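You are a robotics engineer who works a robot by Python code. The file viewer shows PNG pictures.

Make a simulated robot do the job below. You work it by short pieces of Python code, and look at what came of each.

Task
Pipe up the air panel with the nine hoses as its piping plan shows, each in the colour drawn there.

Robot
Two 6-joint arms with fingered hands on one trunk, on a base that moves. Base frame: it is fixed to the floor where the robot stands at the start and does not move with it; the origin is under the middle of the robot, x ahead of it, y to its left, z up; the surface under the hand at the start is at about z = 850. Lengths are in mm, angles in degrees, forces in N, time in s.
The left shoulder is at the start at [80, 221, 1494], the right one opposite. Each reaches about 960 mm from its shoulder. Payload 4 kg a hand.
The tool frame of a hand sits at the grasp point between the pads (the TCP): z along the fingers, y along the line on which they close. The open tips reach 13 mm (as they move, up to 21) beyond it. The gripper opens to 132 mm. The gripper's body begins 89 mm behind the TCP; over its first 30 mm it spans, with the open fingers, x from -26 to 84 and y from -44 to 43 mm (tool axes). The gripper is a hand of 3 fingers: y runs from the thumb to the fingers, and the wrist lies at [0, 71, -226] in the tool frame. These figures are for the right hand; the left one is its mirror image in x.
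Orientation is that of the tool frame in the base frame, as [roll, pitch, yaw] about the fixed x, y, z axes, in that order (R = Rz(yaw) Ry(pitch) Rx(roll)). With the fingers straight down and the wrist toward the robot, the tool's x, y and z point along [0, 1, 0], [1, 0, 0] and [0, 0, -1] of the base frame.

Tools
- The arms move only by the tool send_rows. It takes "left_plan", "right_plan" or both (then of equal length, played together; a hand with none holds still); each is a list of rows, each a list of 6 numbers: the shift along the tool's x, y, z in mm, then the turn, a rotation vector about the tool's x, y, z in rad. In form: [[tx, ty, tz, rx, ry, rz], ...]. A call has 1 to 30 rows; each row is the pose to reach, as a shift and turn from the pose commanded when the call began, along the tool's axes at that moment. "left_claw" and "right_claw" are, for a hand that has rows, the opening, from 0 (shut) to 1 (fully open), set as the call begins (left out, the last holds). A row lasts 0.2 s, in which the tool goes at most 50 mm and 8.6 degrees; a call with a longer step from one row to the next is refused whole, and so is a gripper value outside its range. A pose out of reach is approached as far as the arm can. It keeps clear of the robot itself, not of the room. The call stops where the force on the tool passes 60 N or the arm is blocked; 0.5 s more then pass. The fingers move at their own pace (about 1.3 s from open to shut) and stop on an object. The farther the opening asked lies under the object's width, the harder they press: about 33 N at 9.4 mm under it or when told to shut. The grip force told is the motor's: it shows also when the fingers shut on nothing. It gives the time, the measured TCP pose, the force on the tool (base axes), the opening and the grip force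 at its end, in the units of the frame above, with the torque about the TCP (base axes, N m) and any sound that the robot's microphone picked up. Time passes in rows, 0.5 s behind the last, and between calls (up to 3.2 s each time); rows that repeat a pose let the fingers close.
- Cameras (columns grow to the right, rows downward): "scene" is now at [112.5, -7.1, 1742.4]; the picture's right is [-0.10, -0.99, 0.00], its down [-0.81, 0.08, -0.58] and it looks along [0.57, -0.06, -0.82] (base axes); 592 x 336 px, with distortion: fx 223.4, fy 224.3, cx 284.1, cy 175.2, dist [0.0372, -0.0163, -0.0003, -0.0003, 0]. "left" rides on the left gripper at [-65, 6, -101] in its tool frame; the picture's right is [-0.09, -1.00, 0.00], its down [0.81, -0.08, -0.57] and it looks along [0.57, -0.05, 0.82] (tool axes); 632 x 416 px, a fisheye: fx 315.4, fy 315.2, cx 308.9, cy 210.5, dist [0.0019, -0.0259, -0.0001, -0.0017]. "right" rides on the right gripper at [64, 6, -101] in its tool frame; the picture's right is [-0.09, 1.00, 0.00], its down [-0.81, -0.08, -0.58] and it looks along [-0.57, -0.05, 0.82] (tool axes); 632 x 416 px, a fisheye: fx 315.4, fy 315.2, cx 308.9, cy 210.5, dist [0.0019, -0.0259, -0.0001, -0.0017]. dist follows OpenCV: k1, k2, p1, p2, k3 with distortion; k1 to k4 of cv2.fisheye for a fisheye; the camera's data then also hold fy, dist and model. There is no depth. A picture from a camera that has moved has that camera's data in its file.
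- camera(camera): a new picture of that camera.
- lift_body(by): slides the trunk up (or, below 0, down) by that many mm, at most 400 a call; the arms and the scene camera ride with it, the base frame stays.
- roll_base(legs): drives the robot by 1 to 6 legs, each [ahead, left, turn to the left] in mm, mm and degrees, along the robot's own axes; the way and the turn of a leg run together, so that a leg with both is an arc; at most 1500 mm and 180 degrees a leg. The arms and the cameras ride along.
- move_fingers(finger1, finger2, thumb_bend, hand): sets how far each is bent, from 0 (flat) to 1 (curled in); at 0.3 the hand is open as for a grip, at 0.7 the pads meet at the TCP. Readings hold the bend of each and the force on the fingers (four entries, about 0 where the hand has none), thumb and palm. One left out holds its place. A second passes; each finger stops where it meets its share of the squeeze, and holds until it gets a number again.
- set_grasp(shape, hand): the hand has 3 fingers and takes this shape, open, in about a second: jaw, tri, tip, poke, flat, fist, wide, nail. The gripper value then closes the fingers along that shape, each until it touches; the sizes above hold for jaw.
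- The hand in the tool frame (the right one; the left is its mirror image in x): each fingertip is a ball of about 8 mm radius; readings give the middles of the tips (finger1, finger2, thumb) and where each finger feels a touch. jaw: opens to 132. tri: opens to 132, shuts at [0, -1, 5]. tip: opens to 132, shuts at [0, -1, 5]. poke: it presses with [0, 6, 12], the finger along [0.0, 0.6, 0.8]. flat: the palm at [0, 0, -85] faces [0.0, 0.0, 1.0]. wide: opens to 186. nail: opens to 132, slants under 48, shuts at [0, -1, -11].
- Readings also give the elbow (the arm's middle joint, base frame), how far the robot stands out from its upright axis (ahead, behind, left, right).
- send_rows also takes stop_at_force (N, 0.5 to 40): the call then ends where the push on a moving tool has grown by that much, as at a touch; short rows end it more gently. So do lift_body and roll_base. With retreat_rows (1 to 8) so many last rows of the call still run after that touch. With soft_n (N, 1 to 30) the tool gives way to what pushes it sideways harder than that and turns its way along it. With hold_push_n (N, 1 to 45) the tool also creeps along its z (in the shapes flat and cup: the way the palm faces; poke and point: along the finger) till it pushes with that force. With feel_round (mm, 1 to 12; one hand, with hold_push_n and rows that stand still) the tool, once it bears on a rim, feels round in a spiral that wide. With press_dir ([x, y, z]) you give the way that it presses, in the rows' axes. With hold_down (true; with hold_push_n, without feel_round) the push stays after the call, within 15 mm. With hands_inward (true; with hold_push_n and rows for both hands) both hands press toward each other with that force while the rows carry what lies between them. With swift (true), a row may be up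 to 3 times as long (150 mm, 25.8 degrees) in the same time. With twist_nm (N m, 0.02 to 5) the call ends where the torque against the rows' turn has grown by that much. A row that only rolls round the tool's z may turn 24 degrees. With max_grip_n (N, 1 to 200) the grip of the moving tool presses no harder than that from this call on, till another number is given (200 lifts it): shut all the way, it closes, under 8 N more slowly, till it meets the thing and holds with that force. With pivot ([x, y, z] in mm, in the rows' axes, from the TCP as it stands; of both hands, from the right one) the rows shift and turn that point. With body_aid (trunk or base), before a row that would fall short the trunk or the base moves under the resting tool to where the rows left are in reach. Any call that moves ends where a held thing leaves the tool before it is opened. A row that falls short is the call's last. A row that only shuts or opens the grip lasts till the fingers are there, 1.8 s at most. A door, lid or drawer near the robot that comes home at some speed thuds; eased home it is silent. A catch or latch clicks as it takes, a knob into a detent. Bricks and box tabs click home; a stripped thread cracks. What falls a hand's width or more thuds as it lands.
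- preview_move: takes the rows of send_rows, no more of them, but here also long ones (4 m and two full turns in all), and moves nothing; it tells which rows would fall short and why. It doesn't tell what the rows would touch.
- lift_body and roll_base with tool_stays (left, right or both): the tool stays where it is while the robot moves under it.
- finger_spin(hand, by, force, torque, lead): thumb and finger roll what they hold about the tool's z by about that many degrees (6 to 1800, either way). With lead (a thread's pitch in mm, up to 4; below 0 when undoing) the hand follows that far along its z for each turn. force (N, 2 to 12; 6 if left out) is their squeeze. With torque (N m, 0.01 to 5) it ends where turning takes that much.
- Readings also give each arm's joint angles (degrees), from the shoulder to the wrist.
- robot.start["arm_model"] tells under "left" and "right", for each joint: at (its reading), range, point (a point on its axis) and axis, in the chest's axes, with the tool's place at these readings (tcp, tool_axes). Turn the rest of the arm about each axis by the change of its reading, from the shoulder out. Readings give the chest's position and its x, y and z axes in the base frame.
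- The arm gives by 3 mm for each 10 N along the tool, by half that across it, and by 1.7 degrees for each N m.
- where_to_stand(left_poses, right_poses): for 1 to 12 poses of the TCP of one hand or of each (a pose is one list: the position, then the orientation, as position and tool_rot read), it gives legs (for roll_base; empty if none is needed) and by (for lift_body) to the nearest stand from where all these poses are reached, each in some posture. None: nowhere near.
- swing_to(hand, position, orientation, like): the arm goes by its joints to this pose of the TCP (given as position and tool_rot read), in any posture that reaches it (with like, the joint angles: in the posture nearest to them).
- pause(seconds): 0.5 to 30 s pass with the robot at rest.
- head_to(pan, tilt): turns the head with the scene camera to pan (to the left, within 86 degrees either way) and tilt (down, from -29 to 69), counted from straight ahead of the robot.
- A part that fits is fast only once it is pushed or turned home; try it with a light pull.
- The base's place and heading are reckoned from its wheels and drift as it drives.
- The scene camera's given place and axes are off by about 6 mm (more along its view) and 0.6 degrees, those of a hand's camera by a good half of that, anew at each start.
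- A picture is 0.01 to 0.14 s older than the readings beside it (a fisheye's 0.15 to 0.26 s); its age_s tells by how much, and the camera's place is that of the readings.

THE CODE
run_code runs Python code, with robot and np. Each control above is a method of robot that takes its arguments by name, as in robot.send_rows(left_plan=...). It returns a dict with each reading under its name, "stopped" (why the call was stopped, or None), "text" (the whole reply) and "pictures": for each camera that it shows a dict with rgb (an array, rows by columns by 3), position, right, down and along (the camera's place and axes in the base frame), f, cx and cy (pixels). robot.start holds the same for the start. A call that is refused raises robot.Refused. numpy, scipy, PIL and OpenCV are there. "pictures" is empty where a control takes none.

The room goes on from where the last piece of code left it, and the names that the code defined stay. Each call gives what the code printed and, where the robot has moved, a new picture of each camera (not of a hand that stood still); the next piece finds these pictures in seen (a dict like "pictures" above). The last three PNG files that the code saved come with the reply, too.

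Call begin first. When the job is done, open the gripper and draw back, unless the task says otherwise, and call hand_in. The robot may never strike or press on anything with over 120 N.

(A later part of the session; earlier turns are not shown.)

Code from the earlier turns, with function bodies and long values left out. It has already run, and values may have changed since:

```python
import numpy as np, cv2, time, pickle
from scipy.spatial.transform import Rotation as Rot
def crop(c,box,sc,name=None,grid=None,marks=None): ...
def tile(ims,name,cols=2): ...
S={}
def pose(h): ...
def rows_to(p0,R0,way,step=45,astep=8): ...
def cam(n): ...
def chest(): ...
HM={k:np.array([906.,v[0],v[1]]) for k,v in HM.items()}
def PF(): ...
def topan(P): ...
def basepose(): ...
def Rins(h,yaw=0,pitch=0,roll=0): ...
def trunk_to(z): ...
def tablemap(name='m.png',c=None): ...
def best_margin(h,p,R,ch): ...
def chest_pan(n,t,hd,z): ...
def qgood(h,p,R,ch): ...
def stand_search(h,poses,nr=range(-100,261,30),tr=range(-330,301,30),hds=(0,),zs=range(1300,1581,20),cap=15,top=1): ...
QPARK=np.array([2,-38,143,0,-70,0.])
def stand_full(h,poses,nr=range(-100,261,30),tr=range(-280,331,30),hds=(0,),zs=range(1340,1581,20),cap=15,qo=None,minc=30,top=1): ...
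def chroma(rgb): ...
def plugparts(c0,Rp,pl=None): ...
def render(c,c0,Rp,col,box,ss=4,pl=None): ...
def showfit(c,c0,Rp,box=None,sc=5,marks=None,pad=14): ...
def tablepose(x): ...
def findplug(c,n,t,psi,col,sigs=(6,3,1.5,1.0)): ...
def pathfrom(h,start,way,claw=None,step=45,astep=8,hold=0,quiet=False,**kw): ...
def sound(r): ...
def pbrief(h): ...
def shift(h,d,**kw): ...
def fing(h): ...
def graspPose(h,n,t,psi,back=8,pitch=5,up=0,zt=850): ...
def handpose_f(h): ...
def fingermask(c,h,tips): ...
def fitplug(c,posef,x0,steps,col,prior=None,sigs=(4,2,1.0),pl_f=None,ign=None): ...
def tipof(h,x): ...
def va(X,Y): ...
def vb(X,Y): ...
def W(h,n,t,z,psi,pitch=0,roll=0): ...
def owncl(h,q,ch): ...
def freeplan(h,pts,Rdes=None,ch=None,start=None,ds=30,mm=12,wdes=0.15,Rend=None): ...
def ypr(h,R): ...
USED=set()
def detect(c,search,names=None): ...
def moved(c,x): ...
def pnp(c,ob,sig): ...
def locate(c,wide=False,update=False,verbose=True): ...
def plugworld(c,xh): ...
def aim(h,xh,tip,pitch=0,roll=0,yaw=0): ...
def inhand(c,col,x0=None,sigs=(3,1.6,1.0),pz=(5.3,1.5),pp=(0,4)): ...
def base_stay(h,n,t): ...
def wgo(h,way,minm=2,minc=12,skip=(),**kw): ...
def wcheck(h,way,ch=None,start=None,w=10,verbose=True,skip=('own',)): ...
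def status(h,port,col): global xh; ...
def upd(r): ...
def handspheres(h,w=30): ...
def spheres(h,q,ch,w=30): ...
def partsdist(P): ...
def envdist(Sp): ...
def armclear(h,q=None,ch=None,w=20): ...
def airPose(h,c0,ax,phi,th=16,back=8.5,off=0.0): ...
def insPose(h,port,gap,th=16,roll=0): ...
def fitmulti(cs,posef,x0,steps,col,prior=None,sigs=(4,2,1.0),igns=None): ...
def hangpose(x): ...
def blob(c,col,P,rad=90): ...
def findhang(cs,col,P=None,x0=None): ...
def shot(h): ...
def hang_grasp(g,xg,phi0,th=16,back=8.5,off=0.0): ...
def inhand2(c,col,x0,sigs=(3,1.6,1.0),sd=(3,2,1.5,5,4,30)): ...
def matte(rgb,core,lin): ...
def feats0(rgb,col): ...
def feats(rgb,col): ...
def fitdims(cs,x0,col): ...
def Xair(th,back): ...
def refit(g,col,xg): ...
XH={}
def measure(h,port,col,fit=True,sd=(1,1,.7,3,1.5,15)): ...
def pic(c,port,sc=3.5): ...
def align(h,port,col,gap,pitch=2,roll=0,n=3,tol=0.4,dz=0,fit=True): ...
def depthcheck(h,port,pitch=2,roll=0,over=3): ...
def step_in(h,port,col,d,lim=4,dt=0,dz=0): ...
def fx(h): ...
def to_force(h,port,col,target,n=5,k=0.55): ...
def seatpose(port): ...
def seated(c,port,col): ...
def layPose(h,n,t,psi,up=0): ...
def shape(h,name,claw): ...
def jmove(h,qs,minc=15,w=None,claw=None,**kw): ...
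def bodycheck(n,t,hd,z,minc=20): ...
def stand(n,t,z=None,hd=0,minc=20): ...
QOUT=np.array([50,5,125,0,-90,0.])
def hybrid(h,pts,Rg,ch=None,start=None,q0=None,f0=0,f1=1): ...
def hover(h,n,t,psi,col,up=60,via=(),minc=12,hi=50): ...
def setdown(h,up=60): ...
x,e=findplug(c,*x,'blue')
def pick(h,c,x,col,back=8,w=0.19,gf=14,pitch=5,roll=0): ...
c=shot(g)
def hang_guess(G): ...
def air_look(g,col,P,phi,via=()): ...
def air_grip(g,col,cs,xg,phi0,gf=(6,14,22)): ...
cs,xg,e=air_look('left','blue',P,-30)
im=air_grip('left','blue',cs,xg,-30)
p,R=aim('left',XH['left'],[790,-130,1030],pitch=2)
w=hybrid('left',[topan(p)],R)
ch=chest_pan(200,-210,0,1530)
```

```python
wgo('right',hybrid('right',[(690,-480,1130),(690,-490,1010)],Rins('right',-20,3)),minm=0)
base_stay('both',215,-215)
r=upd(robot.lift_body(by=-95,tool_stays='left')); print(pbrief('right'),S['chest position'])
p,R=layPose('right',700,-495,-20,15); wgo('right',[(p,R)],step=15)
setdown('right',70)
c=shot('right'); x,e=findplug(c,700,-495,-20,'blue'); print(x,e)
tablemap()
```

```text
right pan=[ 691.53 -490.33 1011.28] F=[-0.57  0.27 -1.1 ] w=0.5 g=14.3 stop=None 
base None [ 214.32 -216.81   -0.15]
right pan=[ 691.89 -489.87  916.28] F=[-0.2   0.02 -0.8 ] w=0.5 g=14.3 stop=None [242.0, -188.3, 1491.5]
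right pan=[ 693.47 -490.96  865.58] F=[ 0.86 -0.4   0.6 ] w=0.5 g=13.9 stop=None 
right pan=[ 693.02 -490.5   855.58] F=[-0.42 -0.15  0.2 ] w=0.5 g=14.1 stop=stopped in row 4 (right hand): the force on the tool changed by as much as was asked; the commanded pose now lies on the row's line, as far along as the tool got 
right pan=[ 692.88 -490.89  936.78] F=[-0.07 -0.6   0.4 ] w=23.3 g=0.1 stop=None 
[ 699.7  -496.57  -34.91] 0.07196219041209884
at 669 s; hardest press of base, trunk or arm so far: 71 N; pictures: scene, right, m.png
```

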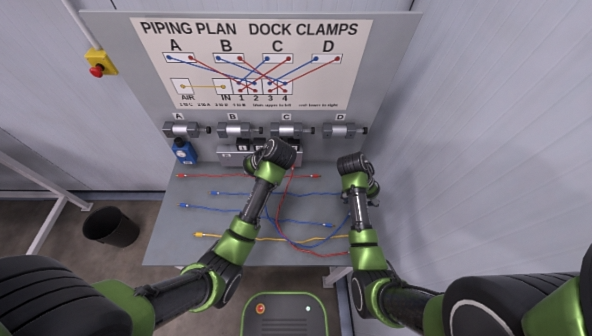

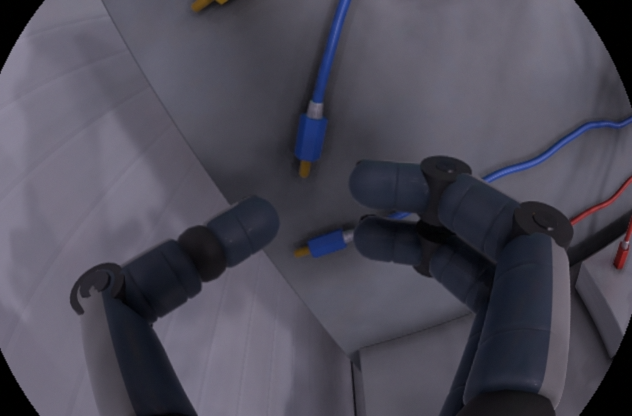

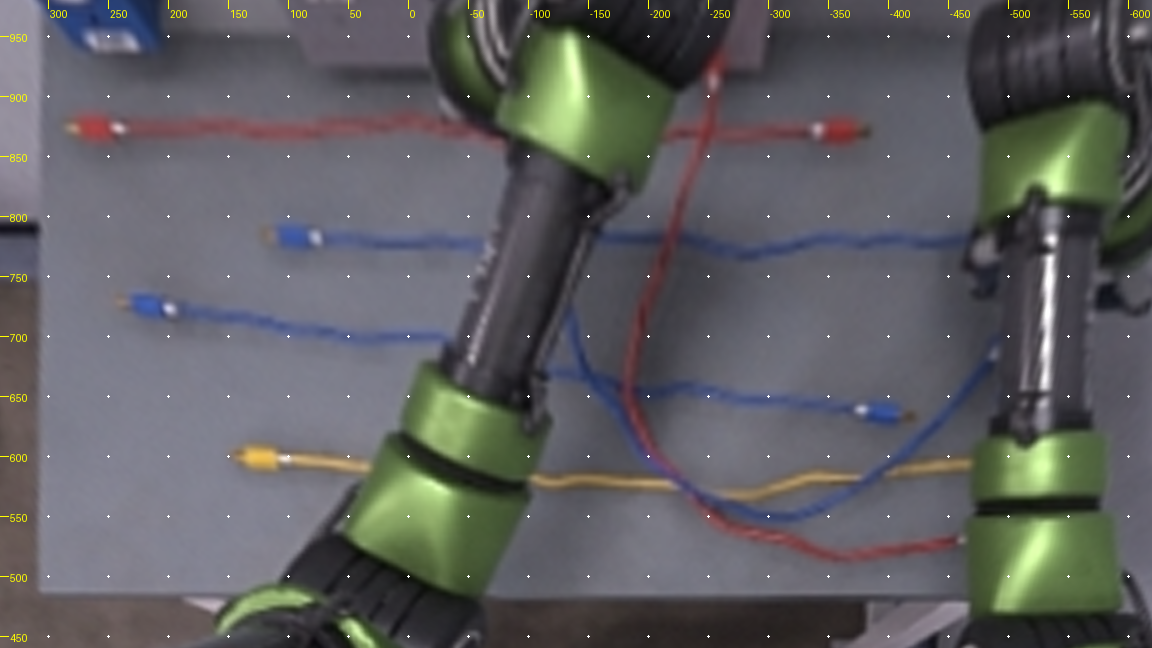

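```python
lib26 = r'''
def approach(h,port,col,pitch=2,roll=0,via=(),minc=8,sd=(1,1,.7,3,1.5,15)):
    assert depthcheck(h,port,pitch,roll)
    p,R=aim(h,XH[h],HM[port]+[-30,0,0],pitch,roll)
    wgo(h,list(via)+[(p-PF()@[25,0,-12],R),(p,R)],step=20,astep=5,hold=3,minc=minc,quiet=True)
    c=locate(shot(h),wide=True,update=True)
    c=align(h,port,col,16,pitch,roll,n=1); a=pic(c,port)
    c=align(h,port,col,5,pitch,roll,n=3,tol=0.5); return [a,pic(c,port)]
def push(h,port,col,fmax=27):
    ims=[]; c,e,a,_=measure(h,port,col,fit=False); snapped=False
    for i in range(14):
        d=e[0]; F=-fx(h)
        if d<-1.5: r,c,e=step_in(h,port,col,min(3.5,-d-0.5),lim=4,dt=-0.7*e[1],dz=-0.7*e[2])
        elif d<2.5 and not snapped:
            if F>7: print('does not enter'); ims.append(pic(c,port,3)); return False,ims
            r,c,e=step_in(h,port,col,3,lim=7,dt=-0.4*e[1]*(F<2),dz=-0.4*e[2]*(F<2))
        else:
            if F>fmax: print('too hard'); ims.append(pic(c,port,3)); return False,ims
            r,c,e=step_in(h,port,col,4,lim=None)
        if 'snap' in r['text'] or 'click' in r['text']: snapped=True; ims.append(pic(c,port,3)); break
    return snapped,ims
def pulltest(h,port,col):
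    for i in range(6):
        if fx(h)>3.5: break
        r,c,e=step_in(h,port,col,float(np.clip((fx(h)-5)*0.42,-6,-1)),lim=None)
    ok=fx(h)>3.5 and e[0]>11.5; print('pull',round(fx(h),1),'depth',round(e[0],1),'held' if ok else 'NOT HELD')
    step_in(h,port,col,float(np.clip(fx(h)*0.45,0.5,4)),lim=None); return ok
def release(h,port,col,w=0.2,out=(-40,0,50)):
    shift(h,[0,0,0],claw=w,hold=6,quiet=True); USED.add(port)
    shift(h,[-7,0,15],step=5,quiet=True); shift(h,out,step=15,hold=3,quiet=True)
    c=shot(h); c=locate(c,verbose=False) or c
    return seated(c,port,col)
'''
open('lib26.py','w').write(lib26); exec(lib26)
wgo('right',hybrid('right',[(660,-470,1080)],Rins('right',0,30)),quiet=True); jmove('right',[QPARK],quiet=True)
h='left'; locate(shot(h),wide=True,update=True)
ims=approach(h,'4U','blue',via=[aim(h,XH[h],[800,-240,1010],2)]); tile(ims,'a.png')
```

```text
locate ['AR', 'BR', 'CL', 'DL', '2U'] x [ 0.83 -0.36  0.38 -0.05 -0.06  0.23] err 0.36
depth: q [-32.  42.  44. -43. -94. -56.] margin 21 room (16.5, 'parts', 22)
margin (0.6, array([ 766., -239., 1013.]), array([ -38.,   21.,   87.,  -47., -114.,  -68.])) clear (35, 'parts', 7, array([ 842., -253.,  957.])) jump 7
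Traceback (most recent call last):
  File "code100", line 38, in <module>
    ims=approach(h,'4U','blue',via=[aim(h,XH[h],[800,-240,1010],2)]); tile(ims,'a.png')
  File "code66", line 5, in wgo
    wcheck(h,way,skip=tuple(skip)+('own',)); raise RuntimeError('path check failed')
                                             ^^^^^^^^^^^^^^^^^^^^^^^^^^^^^^^^^^^^^^^
RuntimeError: path check failed
at 675 s; hardest press of base, trunk or arm so far: 71 N; pictures: scene, right
```

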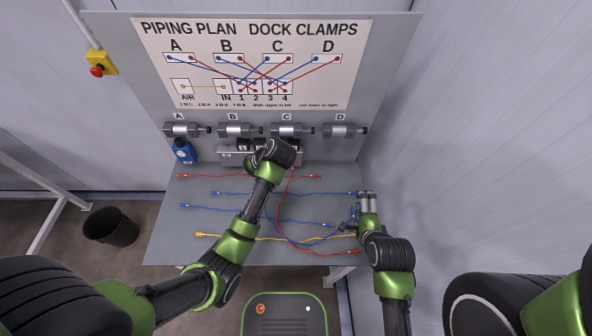

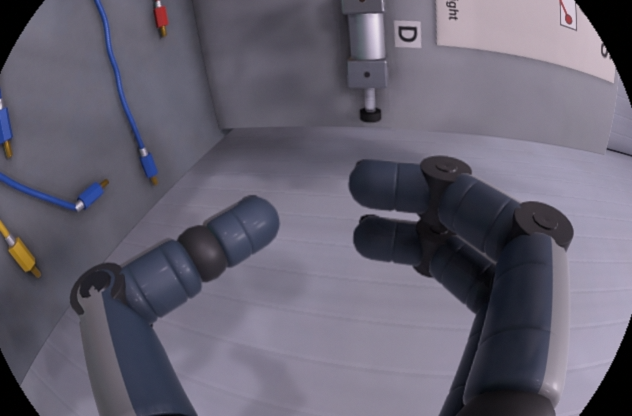

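```python
ims=approach(h,'4U','blue',via=[aim(h,XH[h],[830,-200,990],8)]); tile(ims,'a.png')
```

```text
depth: q [-32.  42.  44. -43. -94. -56.] margin 21 room (16.5, 'parts', 22)
locate ['IN', '1U', '2U', '4U', '1L', '2L'] x [ 0.63 -0.44  0.03 -0.01  0.04  0.04] err 0.2
  align 4U: err=[-13.26   1.27   2.19] yaw/pitch=[-0.32  2.53] xh=[  6.8   -0.17  -5.42   3.   -13.5   32.87] e=0.06 holes=['IN', '1U', '2U', '4U', '1L', '2L']
  align 4U: err=[-1.22 -1.23 -2.33] yaw/pitch=[-0.4   1.86] xh=[  6.83  -0.16  -5.38   2.92 -13.57  33.42] e=0.06 holes=['1U', '2U', '4U', '1L', '2L', '3L']
  align 4U: err=[-12.18  -1.15  -2.17] yaw/pitch=[-0.25  1.99] xh=[  6.83  -0.17  -5.35   3.02 -13.48  33.09] e=0.06 holes=['1U', '2U', '4U', '1L', '2L', '3L']
  align 4U: err=[-0.09 -0.48  0.02] yaw/pitch=[0.08 2.34] xh=[  6.88  -0.11  -5.28   2.93 -13.02  33.84] e=0.06 holes=['1U', '2U', '1L', '2L', '3L']
at 680 s; hardest press of base, trunk or arm so far: 71 N; pictures: scene, left, a.png
```

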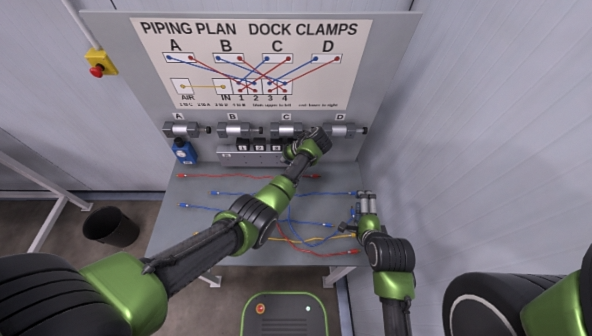

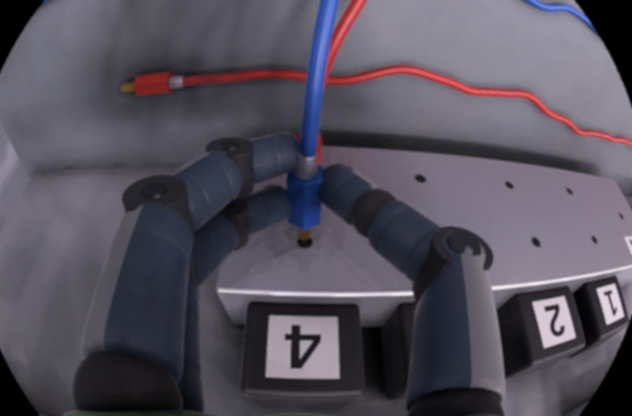

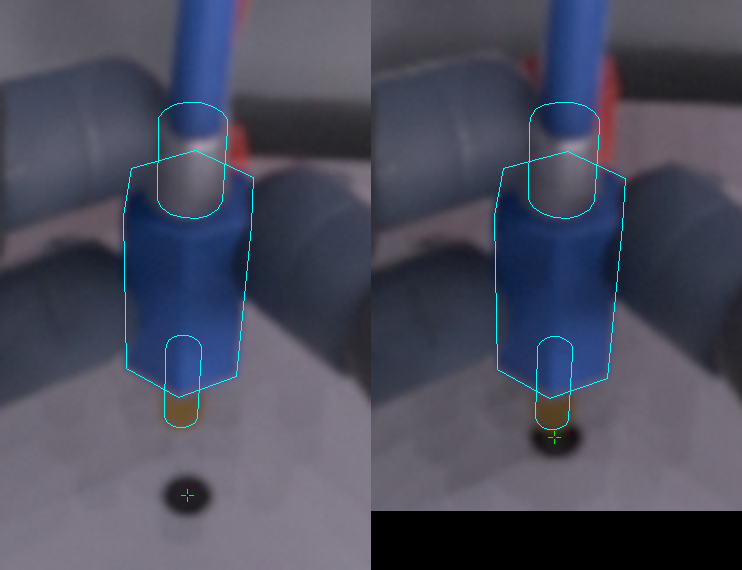

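```python
def finish(h,port,col,**kw):
    ok,ims=push(h,port,col)
    if ok and pulltest(h,port,col): ims.append(release(h,port,col,**kw))
    tile(ims,'a.png',4); return ok
finish(h,'4U','blue')
```

```text
tip=[-1.14  0.23  1.22] F=[-0.16  0.42  0.5 ] g=15.9 ff=[6.6, 7.9, 0.0, 0.0, 15.1, 0.0] 
  tip=[ 0.51 -0.24  0.22] F=[-0.5  -0.85  0.6 ] g=15.4 ff=[6.5, 7.9, 0.1, 0.0, 15.0, 0.0] 
  tip=[3.21 0.72 0.85] F=[-2.81  0.11 -1.3 ] g=22.2 ff=[9.9, 9.7, 0.1, 0.0, 20.4, 0.0] 
  tip=[ 6.84 -0.14  0.75] F=[-3.33  1.77 -0.7 ] g=21.7 ff=[10.2, 9.6, 0.1, 0.1, 22.4, 0.1] 
  tip=[ 8.25 -0.1   0.37] F=[-9.14  0.1   0.2 ] g=21.9 ff=[10.9, 10.4, 0.0, 0.0, 22.7, 0.0] 
  tip=[10.07  0.22  0.61] F=[-15.1   -0.05   0.4 ] g=22.3 ff=[12.1, 11.2, 0.0, 0.0, 22.9, 0.0] 
  >> heard: snap
  tip=[14.42  0.53  0.61] F=[-14.96   1.14  -0.3 ] g=21.9 ff=[12.3, 11.6, 0.0, 0.0, 23.0, 0.0] 
  tip=[13.98  0.68  0.95] F=[-5.    1.15 -0.8 ] g=22.3 ff=[10.8, 11.3, 0.1, 0.0, 23.4, 0.1] 
  tip=[12.99  0.1   1.53] F=[6.27 2.13 0.2 ] g=22.0 ff=[8.8, 9.8, 0.0, 0.1, 21.6, 0.0] 
pull 6.3 depth 13.0 held
  tip=[13.39  0.28  1.42] F=[ 0.66  0.53 -0.3 ] g=14.9 ff=[7.1, 7.7, 0.1, 0.0, 15.3, 0.0] 
seat 4U (array([ 0.58, 37.12]), 0.15014072742588916)
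at 701 s; hardest press of base, trunk or arm so far: 71 N; pictures: scene, left, a.png
```

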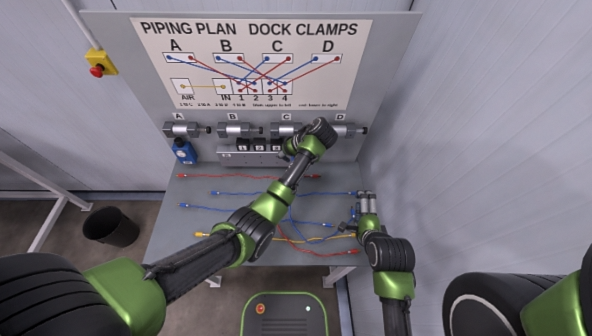

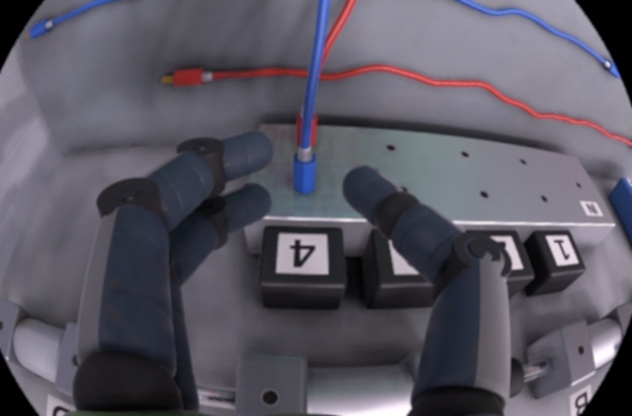

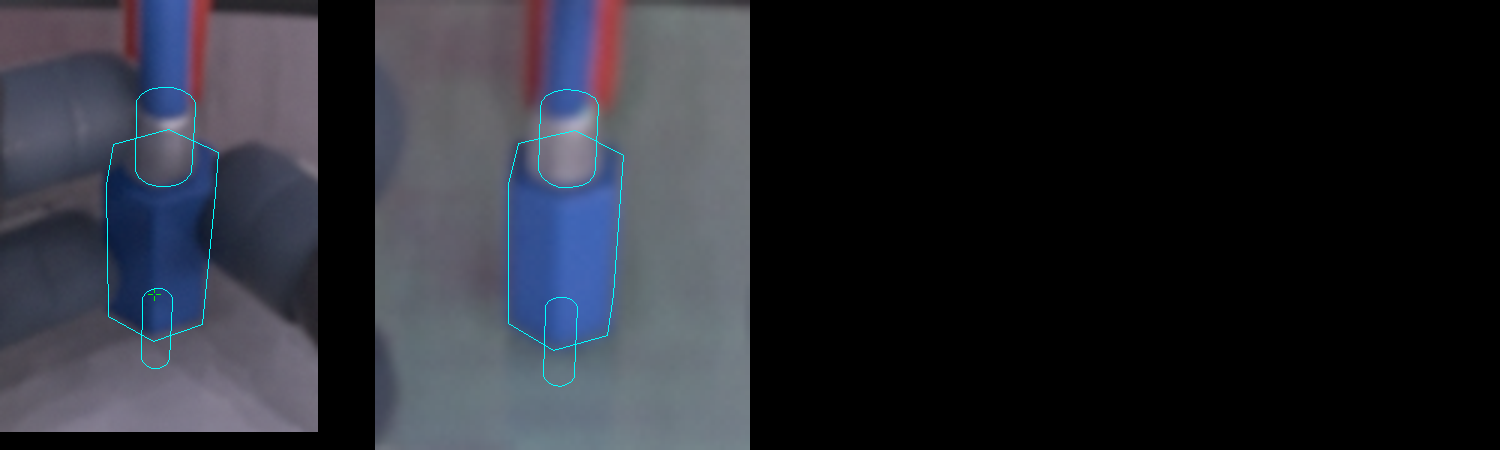

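```python
wgo(h,hybrid(h,[(760,-100,1090),(700,100,1120)],Rins(h,20,30)),quiet=True)
jmove('left',[np.array([5,0,130,0,-85,0.]),QOUT],quiet=True)
g='right'
poses=[graspPose(g,600,120,90,pitch=2,up=u) for u in(0,110)]
st=stand_full(g,poses,nr=range(-100,231,30),top=3); print(st)
stand(*st[0][:2],st[0][3])
c,x,e=hover(g,600,120,90,'yellow',via=[(560,-150,1040)])
showfit(c,*tablepose(x),pad=30,sc=3).save('a.png')
```

```text
[(110.0, -220.0, 0.0, 1380.0, 18.6), (110.0, -220.0, 0.0, 1360.0, 25.5), (110.0, -220.0, 0.0, 1340.0, 30.7)]
base None [ 115.02 -220.34    0.12]
Traceback (most recent call last):
  File "code103", line 8, in <module>
    c,x,e=hover(g,600,120,90,'yellow',via=[(560,-150,1040)])
          ~~~~~^^^^^^^^^^^^^^^^^^^^^^^^^^^^^^^^^^^^^^^^^^^^^
  File "code66", line 7, in wgo
    if 'fall short' in tx: raise RuntimeError(tx[:300])
                           ^^^^^^^^^^^^^^^^^^^^^^^^^^^^
RuntimeError: right hand would fall short: row 22 (row 22: the arm would meet the other arm; short by 16.0 mm and 193.0 degrees; another posture of the arm reaches the last pose; with body_aid the robot looks for a place from which the rows are in reach)
right fingertips at the last pose, as now bent (base frame)
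at 715 s; hardest press of base, trunk or arm so far: 71 N; pictures: scene, right, left
```

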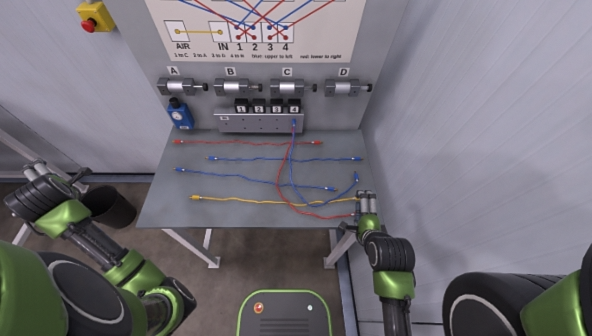

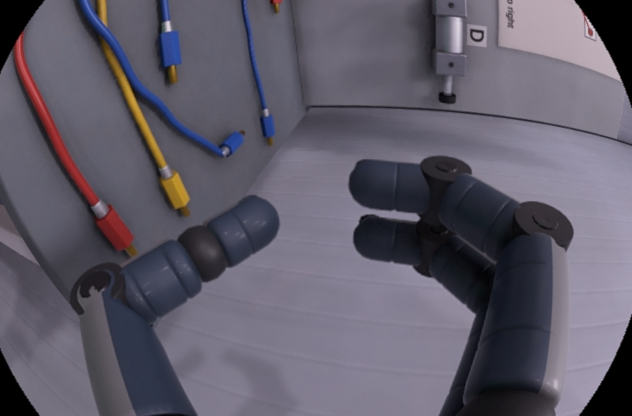

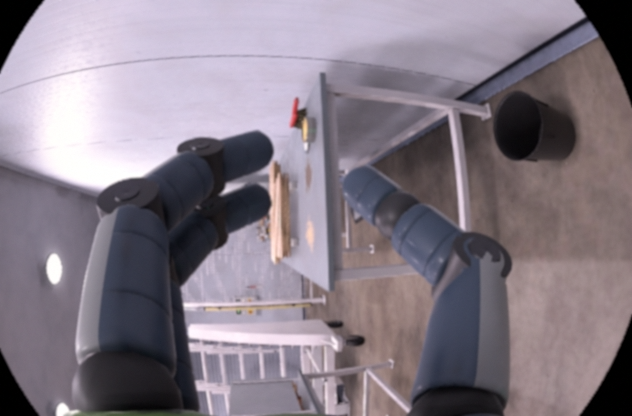

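```python
lib27 = r'''
def rel(p0,R0,rows):
    out=[]; last=np.zeros(3)
    for p,R in rows:
        rv=Rot.from_matrix(R0.T@R).as_rotvec(); a=np.linalg.norm(rv)
        if a>1e-6:
            alt=rv*(1-2*np.pi/a)
            if np.linalg.norm(alt-last)<np.linalg.norm(rv-last): rv=alt
        last=rv; out.append([float(x) for x in np.r_[R0.T@(p-p0),rv]])
    return out
def pathfrom(h,start,way,claw=None,step=45,astep=8,hold=0,quiet=False,**kw):
    p0,R0=start
    rows=rows_to(p0,R0,way,step,astep); rows+=[rows[-1]]*hold
    while rows:
        n=1
        while n<min(30,len(rows)) and Rot.from_matrix(R0.T@rows[n][1]).magnitude()<2.3: n+=1
        chunk,rows=rows[:n],rows[n:]
        a={h+'_plan':rel(p0,R0,chunk)}
        if claw is not None: a[h+'_claw']=claw
        r=upd(robot.send_rows(**a,**kw))
        if r['stopped']: break
        p0,R0=chunk[-1]
    if not quiet: print(pbrief(h))
    return r
def path(h,way,**kw): return pathfrom(h,pose(h),way,**kw)
'''
open('lib27.py','w').write(lib27); exec(lib27)
c,x,e=hover(g,600,120,90,'yellow',via=[(560,-150,1040)])
showfit(c,*tablepose(x),pad=30,sc=3).save('a.png')
```

```text
plug [599.92 114.98  87.08] 0.073
at 726 s; hardest press of base, trunk or arm so far: 71 N; pictures: scene, right, a.png
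```

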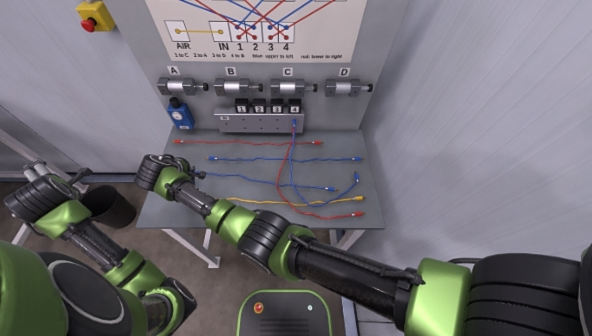

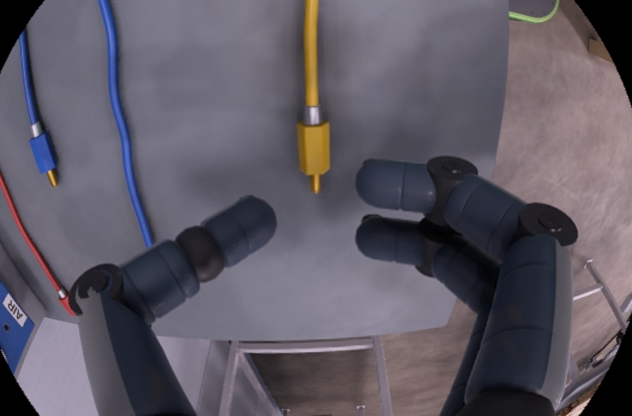

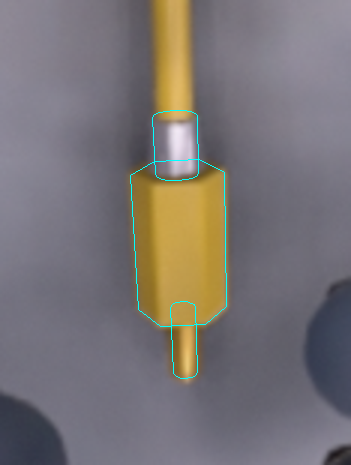

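```python
im=pick(g,c,x,'yellow',back=4,pitch=3); im.save('a.png')
wgo(g,[W(g,605,130,940,85,10)],step=15,quiet=True)
base_stay(g,130,-60); bodycheck(*basepose(),1586); trunk_to(1586)
wgo(g,freeplan(g,[(640,200,1250)],Rins(g,70,40)),step=12,astep=4); print(fing(g))
upd(robot.head_to(pan=0,tilt=58)); tablemap()
```

```text
plug [600.03 115.08  86.98] 0.087
touch z 848.9 [None, None, [5.3, -19.9, -1.4]]
 shut tips=[[11.3, 13.5, -11.4], [-12.4, 13.0, -11.1], [-0.7, -13.3, -12.7]] ff=[2.1, 2.7, 0.0, 0.1, 3.8, 0.0] touch=[[6.6, 8.8, -9.5], [-10.8, 6.9, -8.7], [0.3, -7.1, -9.9]]
 lifted tips=[[11.7, 12.3, -11.1], [-12.4, 11.7, -10.7], [0.2, -12.8, -12.1]] ff=[2.0, 1.4, 0.0, 0.0, 3.1, 0.1] touch=[[7.5, 7.0, -4.4], [-7.5, 6.0, -4.9], [0.0, -5.2, -8.6]]
right pan=[597.05 110.02 861.88] F=[ 0.21 -0.83  0.5 ] w=7.4 g=13.7 stop=None tips=[[11.7, 12.3, -11.1], [-12.1, 11.2, -10.2], [0.7, -11.4, -13.0]] ff=[6.4, 5.5, 0.0, 0.0, 11.1, 0.0] touch=[[7.4, 7.2, -4.3], [-8.0, 6.5, -4.2], [0.6, -5.6, -9.9]]
in hand [ 5.46 -0.74  6.39 -5.91 -5.79 -4.82] 0.162
base None [130.01 -66.76  -0.58]
right pan=[ 638.99  198.67 1252.88] F=[0.04 0.4  0.2 ] w=7.0 g=14.0 stop=None
tips=[[11.7, 12.3, -11.1], [-12.7, 11.3, -11.0], [-0.5, -12.1, -12.1]] ff=[6.3, 7.1, 0.0, 0.0, 12.6, 0.0] touch=[[6.8, 5.8, -3.6], [-7.2, 5.9, -4.8], [0.0, -6.9, -9.0]]
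at 751 s; hardest press of base, trunk or arm so far: 71 N; pictures: scene, right, left, a.png, m.png
```

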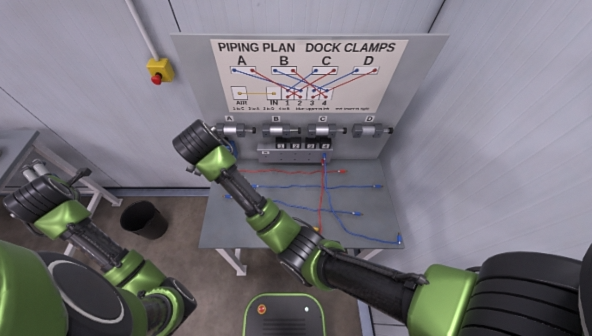

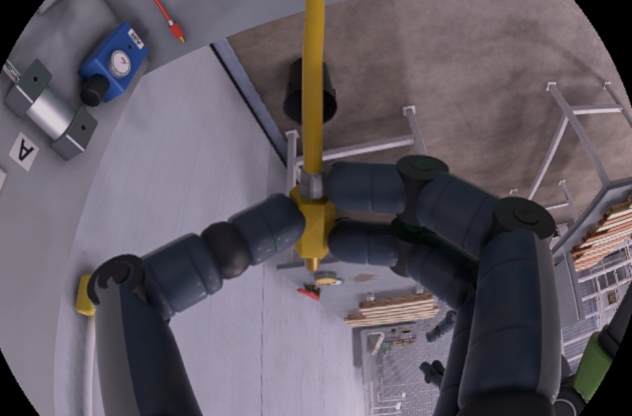

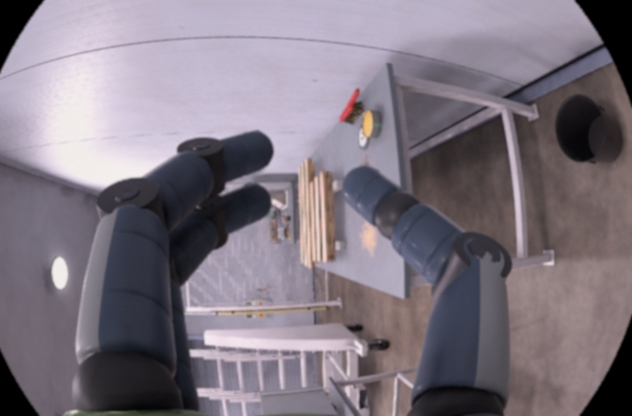

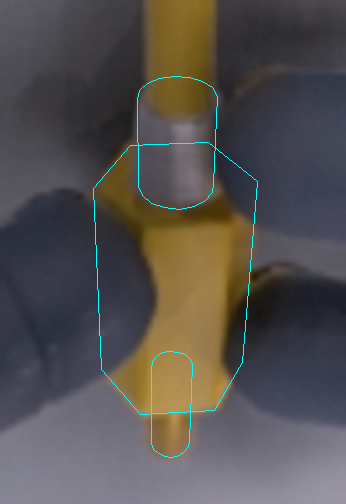

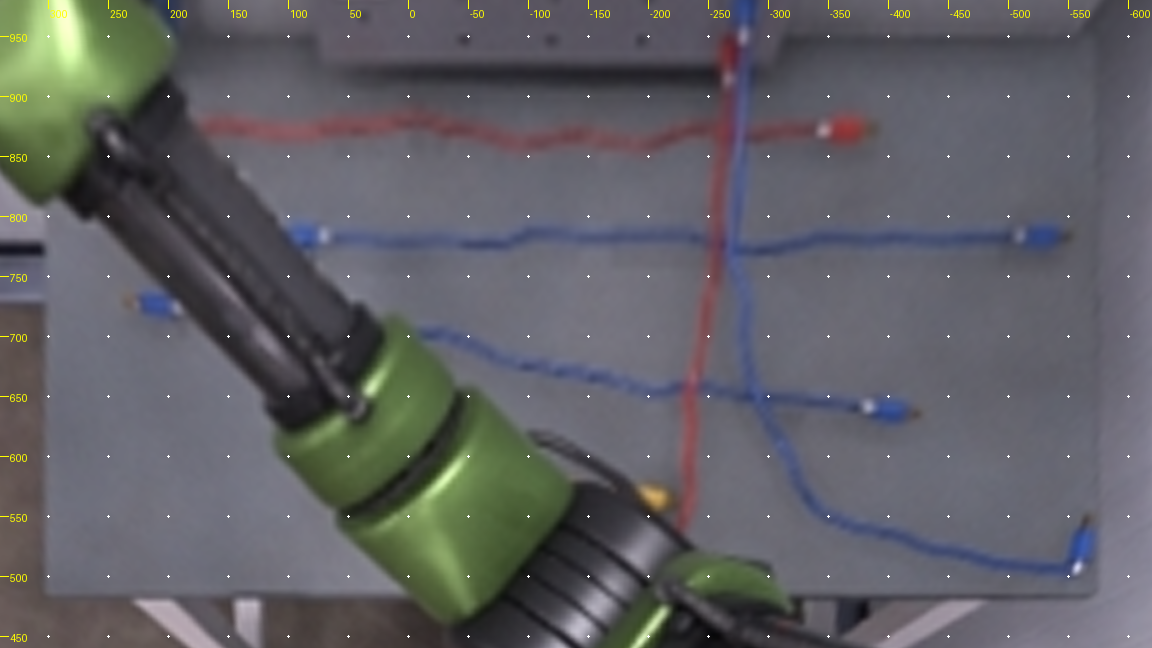

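```python
w=freeplan(g,[(660,130,1450),(690,80,1560),(715,60,1595)],Rins(g,40,55)); wgo(g,w,step=15,astep=4,hold=2); print(fing(g))
cs_=cam('scene'); crop(cs_,(180,120,440,300),4,'a.png')
```

```text
right pan=[ 716.69   59.94 1595.58] F=[ 0.   0.  -0.6] w=6.2 g=14.4 stop=None
tips=[[11.7, 12.3, -11.1], [-12.7, 11.3, -11.0], [-0.5, -12.1, -12.1]] ff=[7.5, 6.5, 0.0, 0.1, 12.9, 0.0] touch=[[6.8, 7.3, -4.2], [-7.1, 6.3, -4.4], [0.0, -6.3, -8.9]]
at 762 s; hardest press of base, trunk or arm so far: 71 N; pictures: scene, right, a.png
```

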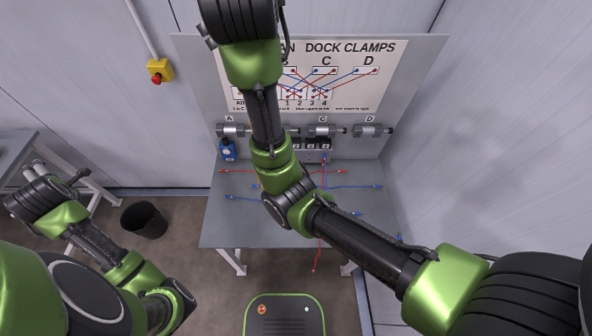

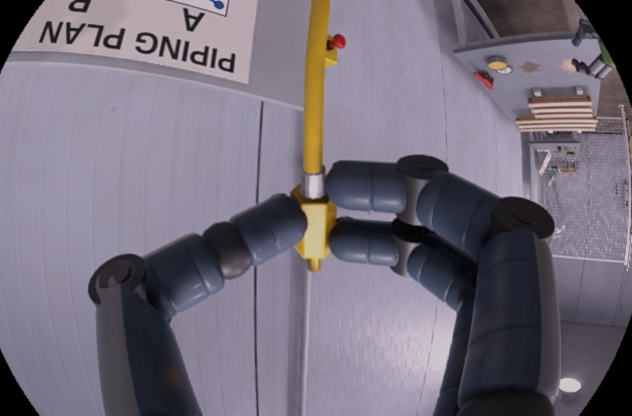

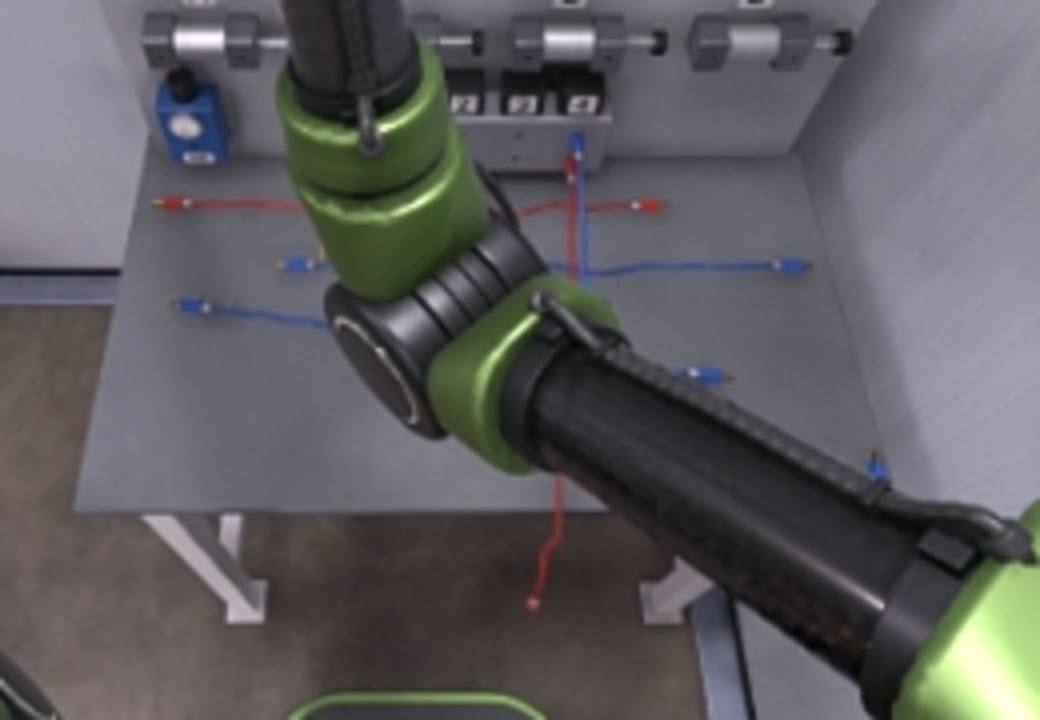

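```python
def hang_grasp(g,xg,phi0,th=16,back=8.5,off=0.0):
    c0,Rp=hangpose(xg); Rp=PF().T@Rp; az=np.degrees(np.arctan2(Rp[1,1],Rp[0,1]))
    phi=az+60*np.round((phi0-az)/60); phi=float(np.clip(phi,phi0-20,phi0+20))
    return airPose(g,xg[:3],Rp[:,0],phi,th,back,off),phi
P=hang_guess('right'); print(P,[round(qgood('left',*airPose('left',P,[0,0,-1],f),chest())[1]) for f in(-10,-20,-30,-40,-50,-60,-70)])
jmove('left',[np.array([5,0,130,0,-85,0.]),np.array([2,-25,135,0,-75,0.])],quiet=True)
cs,xg,e=air_look('left','yellow',P,-35)
```

```text
[699.85  35.87 997.58] [36, 51, 38, 26, 16, 8, 4]
locate ['IN', 'AIR', '1U', '2U', '1L', '2L'] x [-1.88  3.88  0.1   0.03 -0.01  0.05] err 0.16
locate ['IN', 'AIR', '1U', '2U', '3U', '1L', '2L'] x [-0.67 -0.63  0.39  0.02 -0.05  0.12] err 0.13
hang [ 679.39   29.96 1002.68    0.7    -0.74   18.74] 0.073
at 775 s; hardest press of base, trunk or arm so far: 71 N; pictures: scene, left, a.png
```

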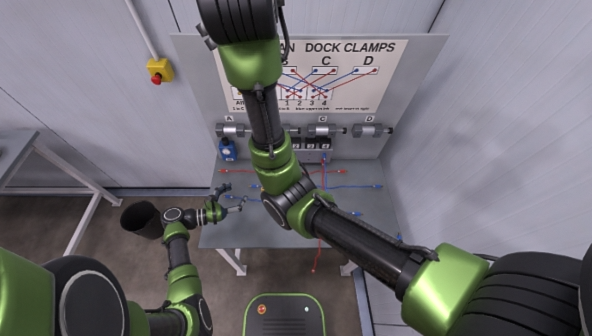

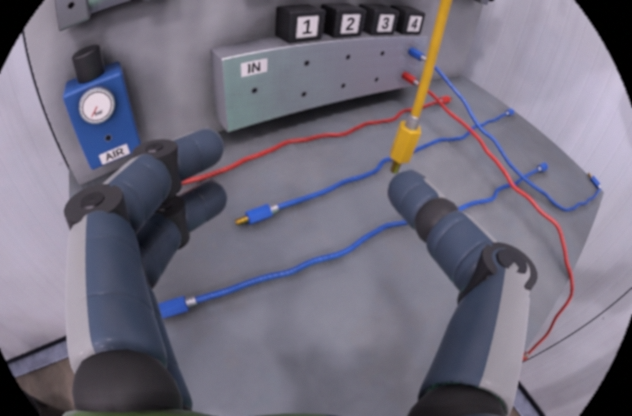

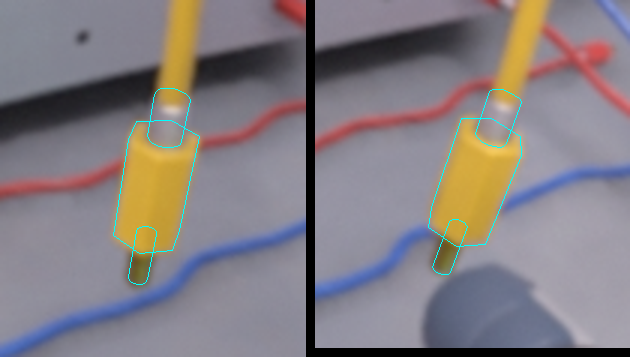

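```python
im=air_grip('left','yellow',cs,xg,-35); im.save('a.png')
```

```text
phi -49 [ 12.   6.  65.  74. -97. -12.] 18
margin (10.4, array([ 644.,   69., 1023.]), array([  19.,    1.,   74.,   73., -105.,  -10.])) clear (156, 'table', 28, array([ 676.,   33., 1010.])) jump 3
  [ 680.24   29.58 1002.59    0.44   -0.95   17.54] 0.063
  [ 679.87   28.53 1002.41    0.66   -0.9    16.93] 0.07 off [-1.32 -1.14  1.98]
  [ 680.58   28.83 1001.63    0.72   -0.92   17.38] 0.076 off [ 0.39 -0.18  0.85]
  [ 680.85   28.26 1001.64    0.91   -0.75   17.02] 0.074 off [-0.18  0.55  0.34]
  grip 6 [  6.42  -0.27  -6.61   4.45 -12.45  34.11] 0.072
  grip 14 [  6.99  -0.42  -6.8    4.31 -12.12  34.37] 0.063
  grip 22 [  7.14  -0.68  -6.82   4.13 -12.51  35.57] 0.064
left pan=[ 676.46   32.1  1008.78] F=[0.  0.  0.4] w=9.3 g=21.9 stop=None tips=[[-12.2, 11.4, 5.0], [11.4, 12.9, 5.2], [-0.1, -10.7, 2.7]] ff=[9.2, 10.0, 0.1, 0.0, 20.1, 0.1] touch=[[-10.1, 7.4, 4.5], [10.7, 7.9, 4.1], [0.1, -5.7, 3.2]]
at 788 s; hardest press of base, trunk or arm so far: 71 N; pictures: scene, left, a.png
```

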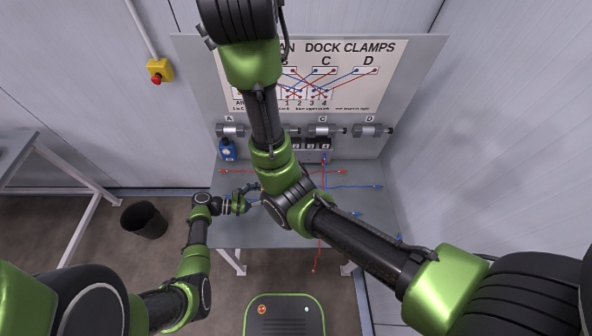

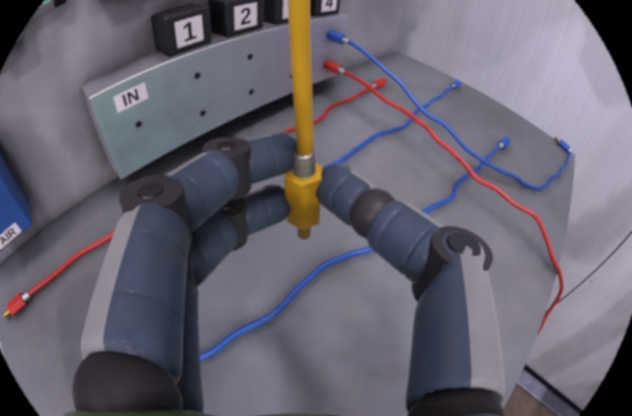

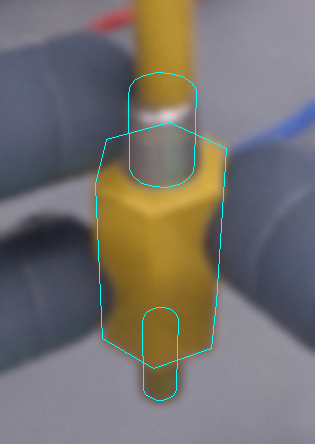

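```python
wgo('right',freeplan('right',[(700,-120,1500),(690,-280,1320)],Rins('right',-10,40)),step=18,astep=5)
wgo('left',hybrid('left',[(700,130,1080)],Rins('left',-10,25)),astep=6)
wgo('left',freeplan('left',[(715,120,1380)],Rins('left',-30,50)),step=18,astep=5)
p,R=airPose('right',[690,-200,1080],[0,0,-1],35,0,4)
w=hybrid('right',[(690,-260,1150),topan(p)],R); wcheck('right',w); print(np.array([ypr('right',b) for a,b in w[::4]]))
wgo('right',w,astep=6)
wgo('left',freeplan('left',[(720,-10,1500),(720,-40,1590)],Rins('left',-35,55)),step=15,astep=4)
P=hang_guess('left'); print(P,ypr('left',pose('left')[1]),fing('left'),fing('right'))
```

```text
right pan=[ 689.47 -281.77 1317.48] F=[ 0.52  0.14 -0.6 ] w=6.5 g=14.0 stop=None
left pan=[ 698.75  130.26 1080.18] F=[-0.08 -0.7  -0.7 ] w=9.5 g=21.8 stop=None
left pan=[ 717.71  118.73 1381.28] F=[ 0.8  -0.09  0.  ] w=9.5 g=22.4 stop=None
margin (11.6, array([ 690., -278., 1287.]), array([ -9.,   4., 135., -40., -99., -78.])) clear (170, 'table', 30, array([ 686., -203., 1084.])) jump 6
solution.py:74: UserWarning: Gimbal lock detected. Setting third angle to zero since it is not possible to uniquely determine all angles.
[[  -3.   48.    1.]
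 [ -23.   44.   30.]
 [ -40.   29.   53.]
 [ -50.    6.   68.]
 [ -57.  -24.   77.]
 [ -58.  -56.   83.]
 [-145.  -90.    0.]]
right pan=[ 689.04 -202.75 1081.78] F=[-0.69  0.18 -0.6 ] w=6.4 g=14.2 stop=None
left pan=[ 718.65  -38.5  1588.58] F=[ 0.59  0.84 -1.1 ] w=9.5 g=21.8 stop=None
[699.73 -17.01 990.58] [-49.  57.  22.] tips=[[-12.2, 11.4, 5.0], [11.4, 12.9, 5.2], [-0.1, -10.7, 2.7]] ff=[10.3, 10.5, 0.1, 0.0, 20.6, 0.1] touch=[[-9.4, 6.6, 4.1], [10.9, 8.4, 5.0], [0.4, -5.4, 3.0]] tips=[[11.7, 12.3, -11.1], [-12.7, 11.3, -11.0], [-0.5, -12.1, -12.1]] ff=[5.5, 7.7, 0.0, 0.1, 12.8, 0.1] touch=[[7.2, 5.5, -4.6], [-7.2, 6.6, -4.2], [0.2, -5.5, -9.0]]
at 825 s; hardest press of base, trunk or arm so far: 71 N; pictures: scene, right, left
```

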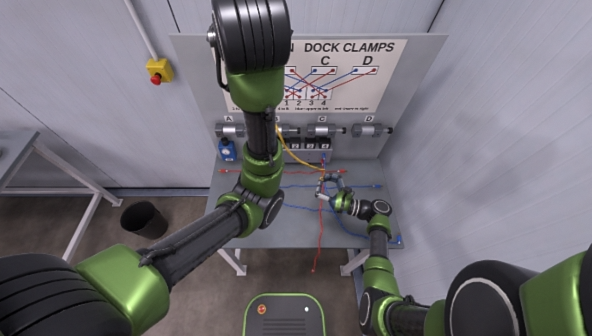

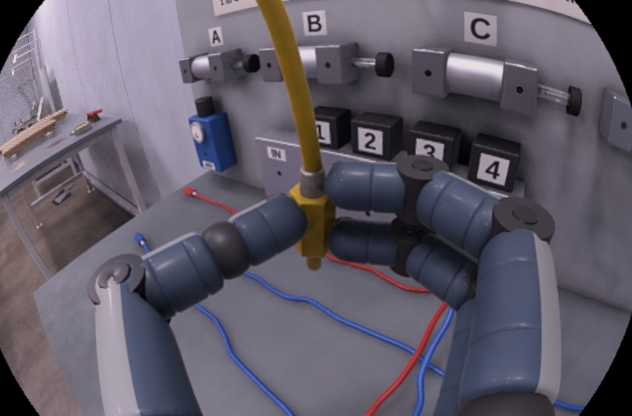

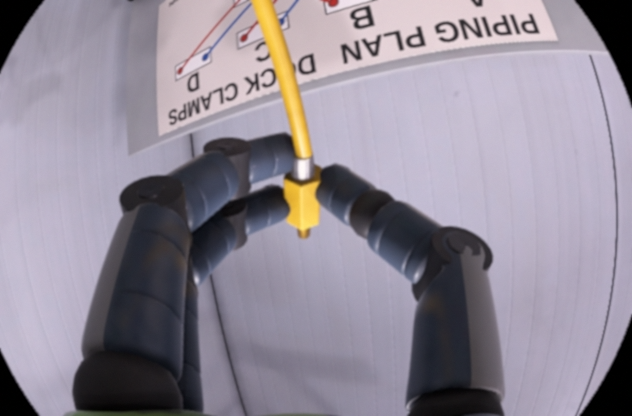

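```python
import warnings; warnings.filterwarnings('ignore')
p,R=airPose('right',P+[0,0,22],[0,0,-1],35,0,4); p=p+R@[0,0,10]
wgo('right',[(p,R)],step=15,hold=2,stop_at_force=6)
shift('right',[0,0,0],claw=0.5,hold=8)
p,R=pose('right'); pathfrom('right',(p,R),[(p-90*R[:,2],R)],step=20,quiet=True)
upd(robot.pause(seconds=3))
cs,xg,e=air_look('right','yellow',P,35)
```

```text
right pan=[ 704.91  -13.26 1016.88] F=[-0.16  0.42  0.  ] w=6.5 g=14.5 stop=None
right pan=[ 705.    -13.37 1016.88] F=[ 0.03  0.3  -0.6 ] w=66.2 g=0.0 stop=None
locate ['IN', '1U', '2U', '3U', '1L', '2L', '3L'] x [ 0.84 -0.62 -0.29 -0.01  0.04  0.24] err 0.1
locate ['IN', 'AIR', '1U', '2U', '3U', '1L', '2L', '3L'] x [-0.64  0.08 -0.24 -0.04  0.02 -0.06] err 0.18
hang [ 664.86  -32.39 1006.39  -21.37   21.06   38.73] 0.452
at 849 s; hardest press of base, trunk or arm so far: 71 N; pictures: scene, right, a.png
```

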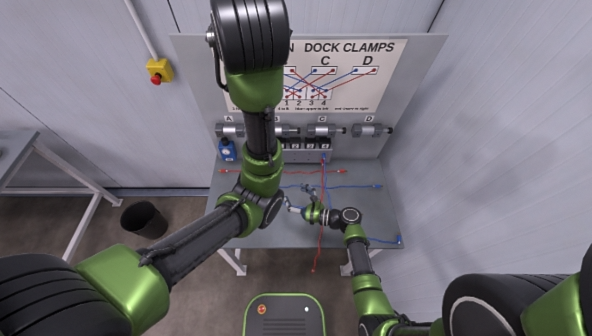

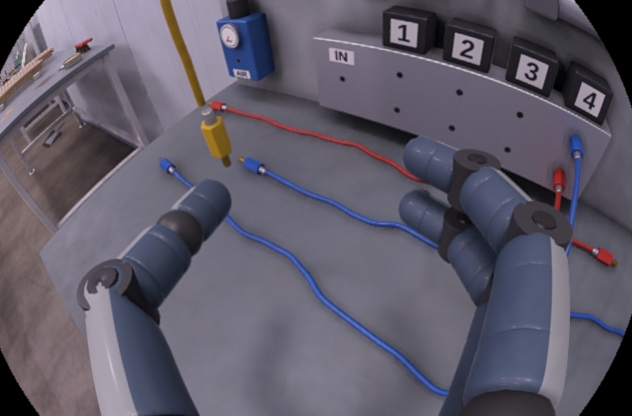

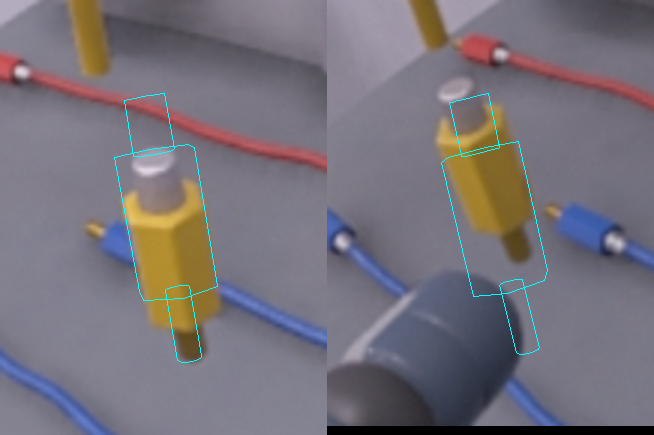

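```python
ims=[]
for i in range(6):
    upd(robot.pause(seconds=0.6 if i<4 else 4)); c=shot('right'); ims.append(crop(c,(130,0,310,220),1.8)); print(pbrief('left'))
tile(ims,'a.png',6); cs_=cam('scene')
```

```text
left pan=[ 718.47  -38.83 1589.98] F=[ 0.02  0.2  -0.1 ] w=9.5 g=22.3 stop=None
left pan=[ 718.47  -38.83 1589.98] F=[-0.38  0.24 -0.2 ] w=9.5 g=22.0 stop=None
left pan=[ 718.47  -38.83 1589.98] F=[ 1.24  0.27 -0.9 ] w=9.5 g=22.4 stop=None
left pan=[ 718.47  -38.83 1589.98] F=[-0.01  0.91 -0.9 ] w=9.5 g=22.5 stop=None
left pan=[ 718.57  -38.84 1589.98] F=[-0.33 -0.27 -0.5 ] w=9.5 g=21.9 stop=None
left pan=[ 718.47  -38.83 1589.98] F=[ 0.2   0.98 -1.2 ] w=9.5 g=22.1 stop=None
at 864 s; hardest press of base, trunk or arm so far: 71 N; pictures: scene, a.png
```

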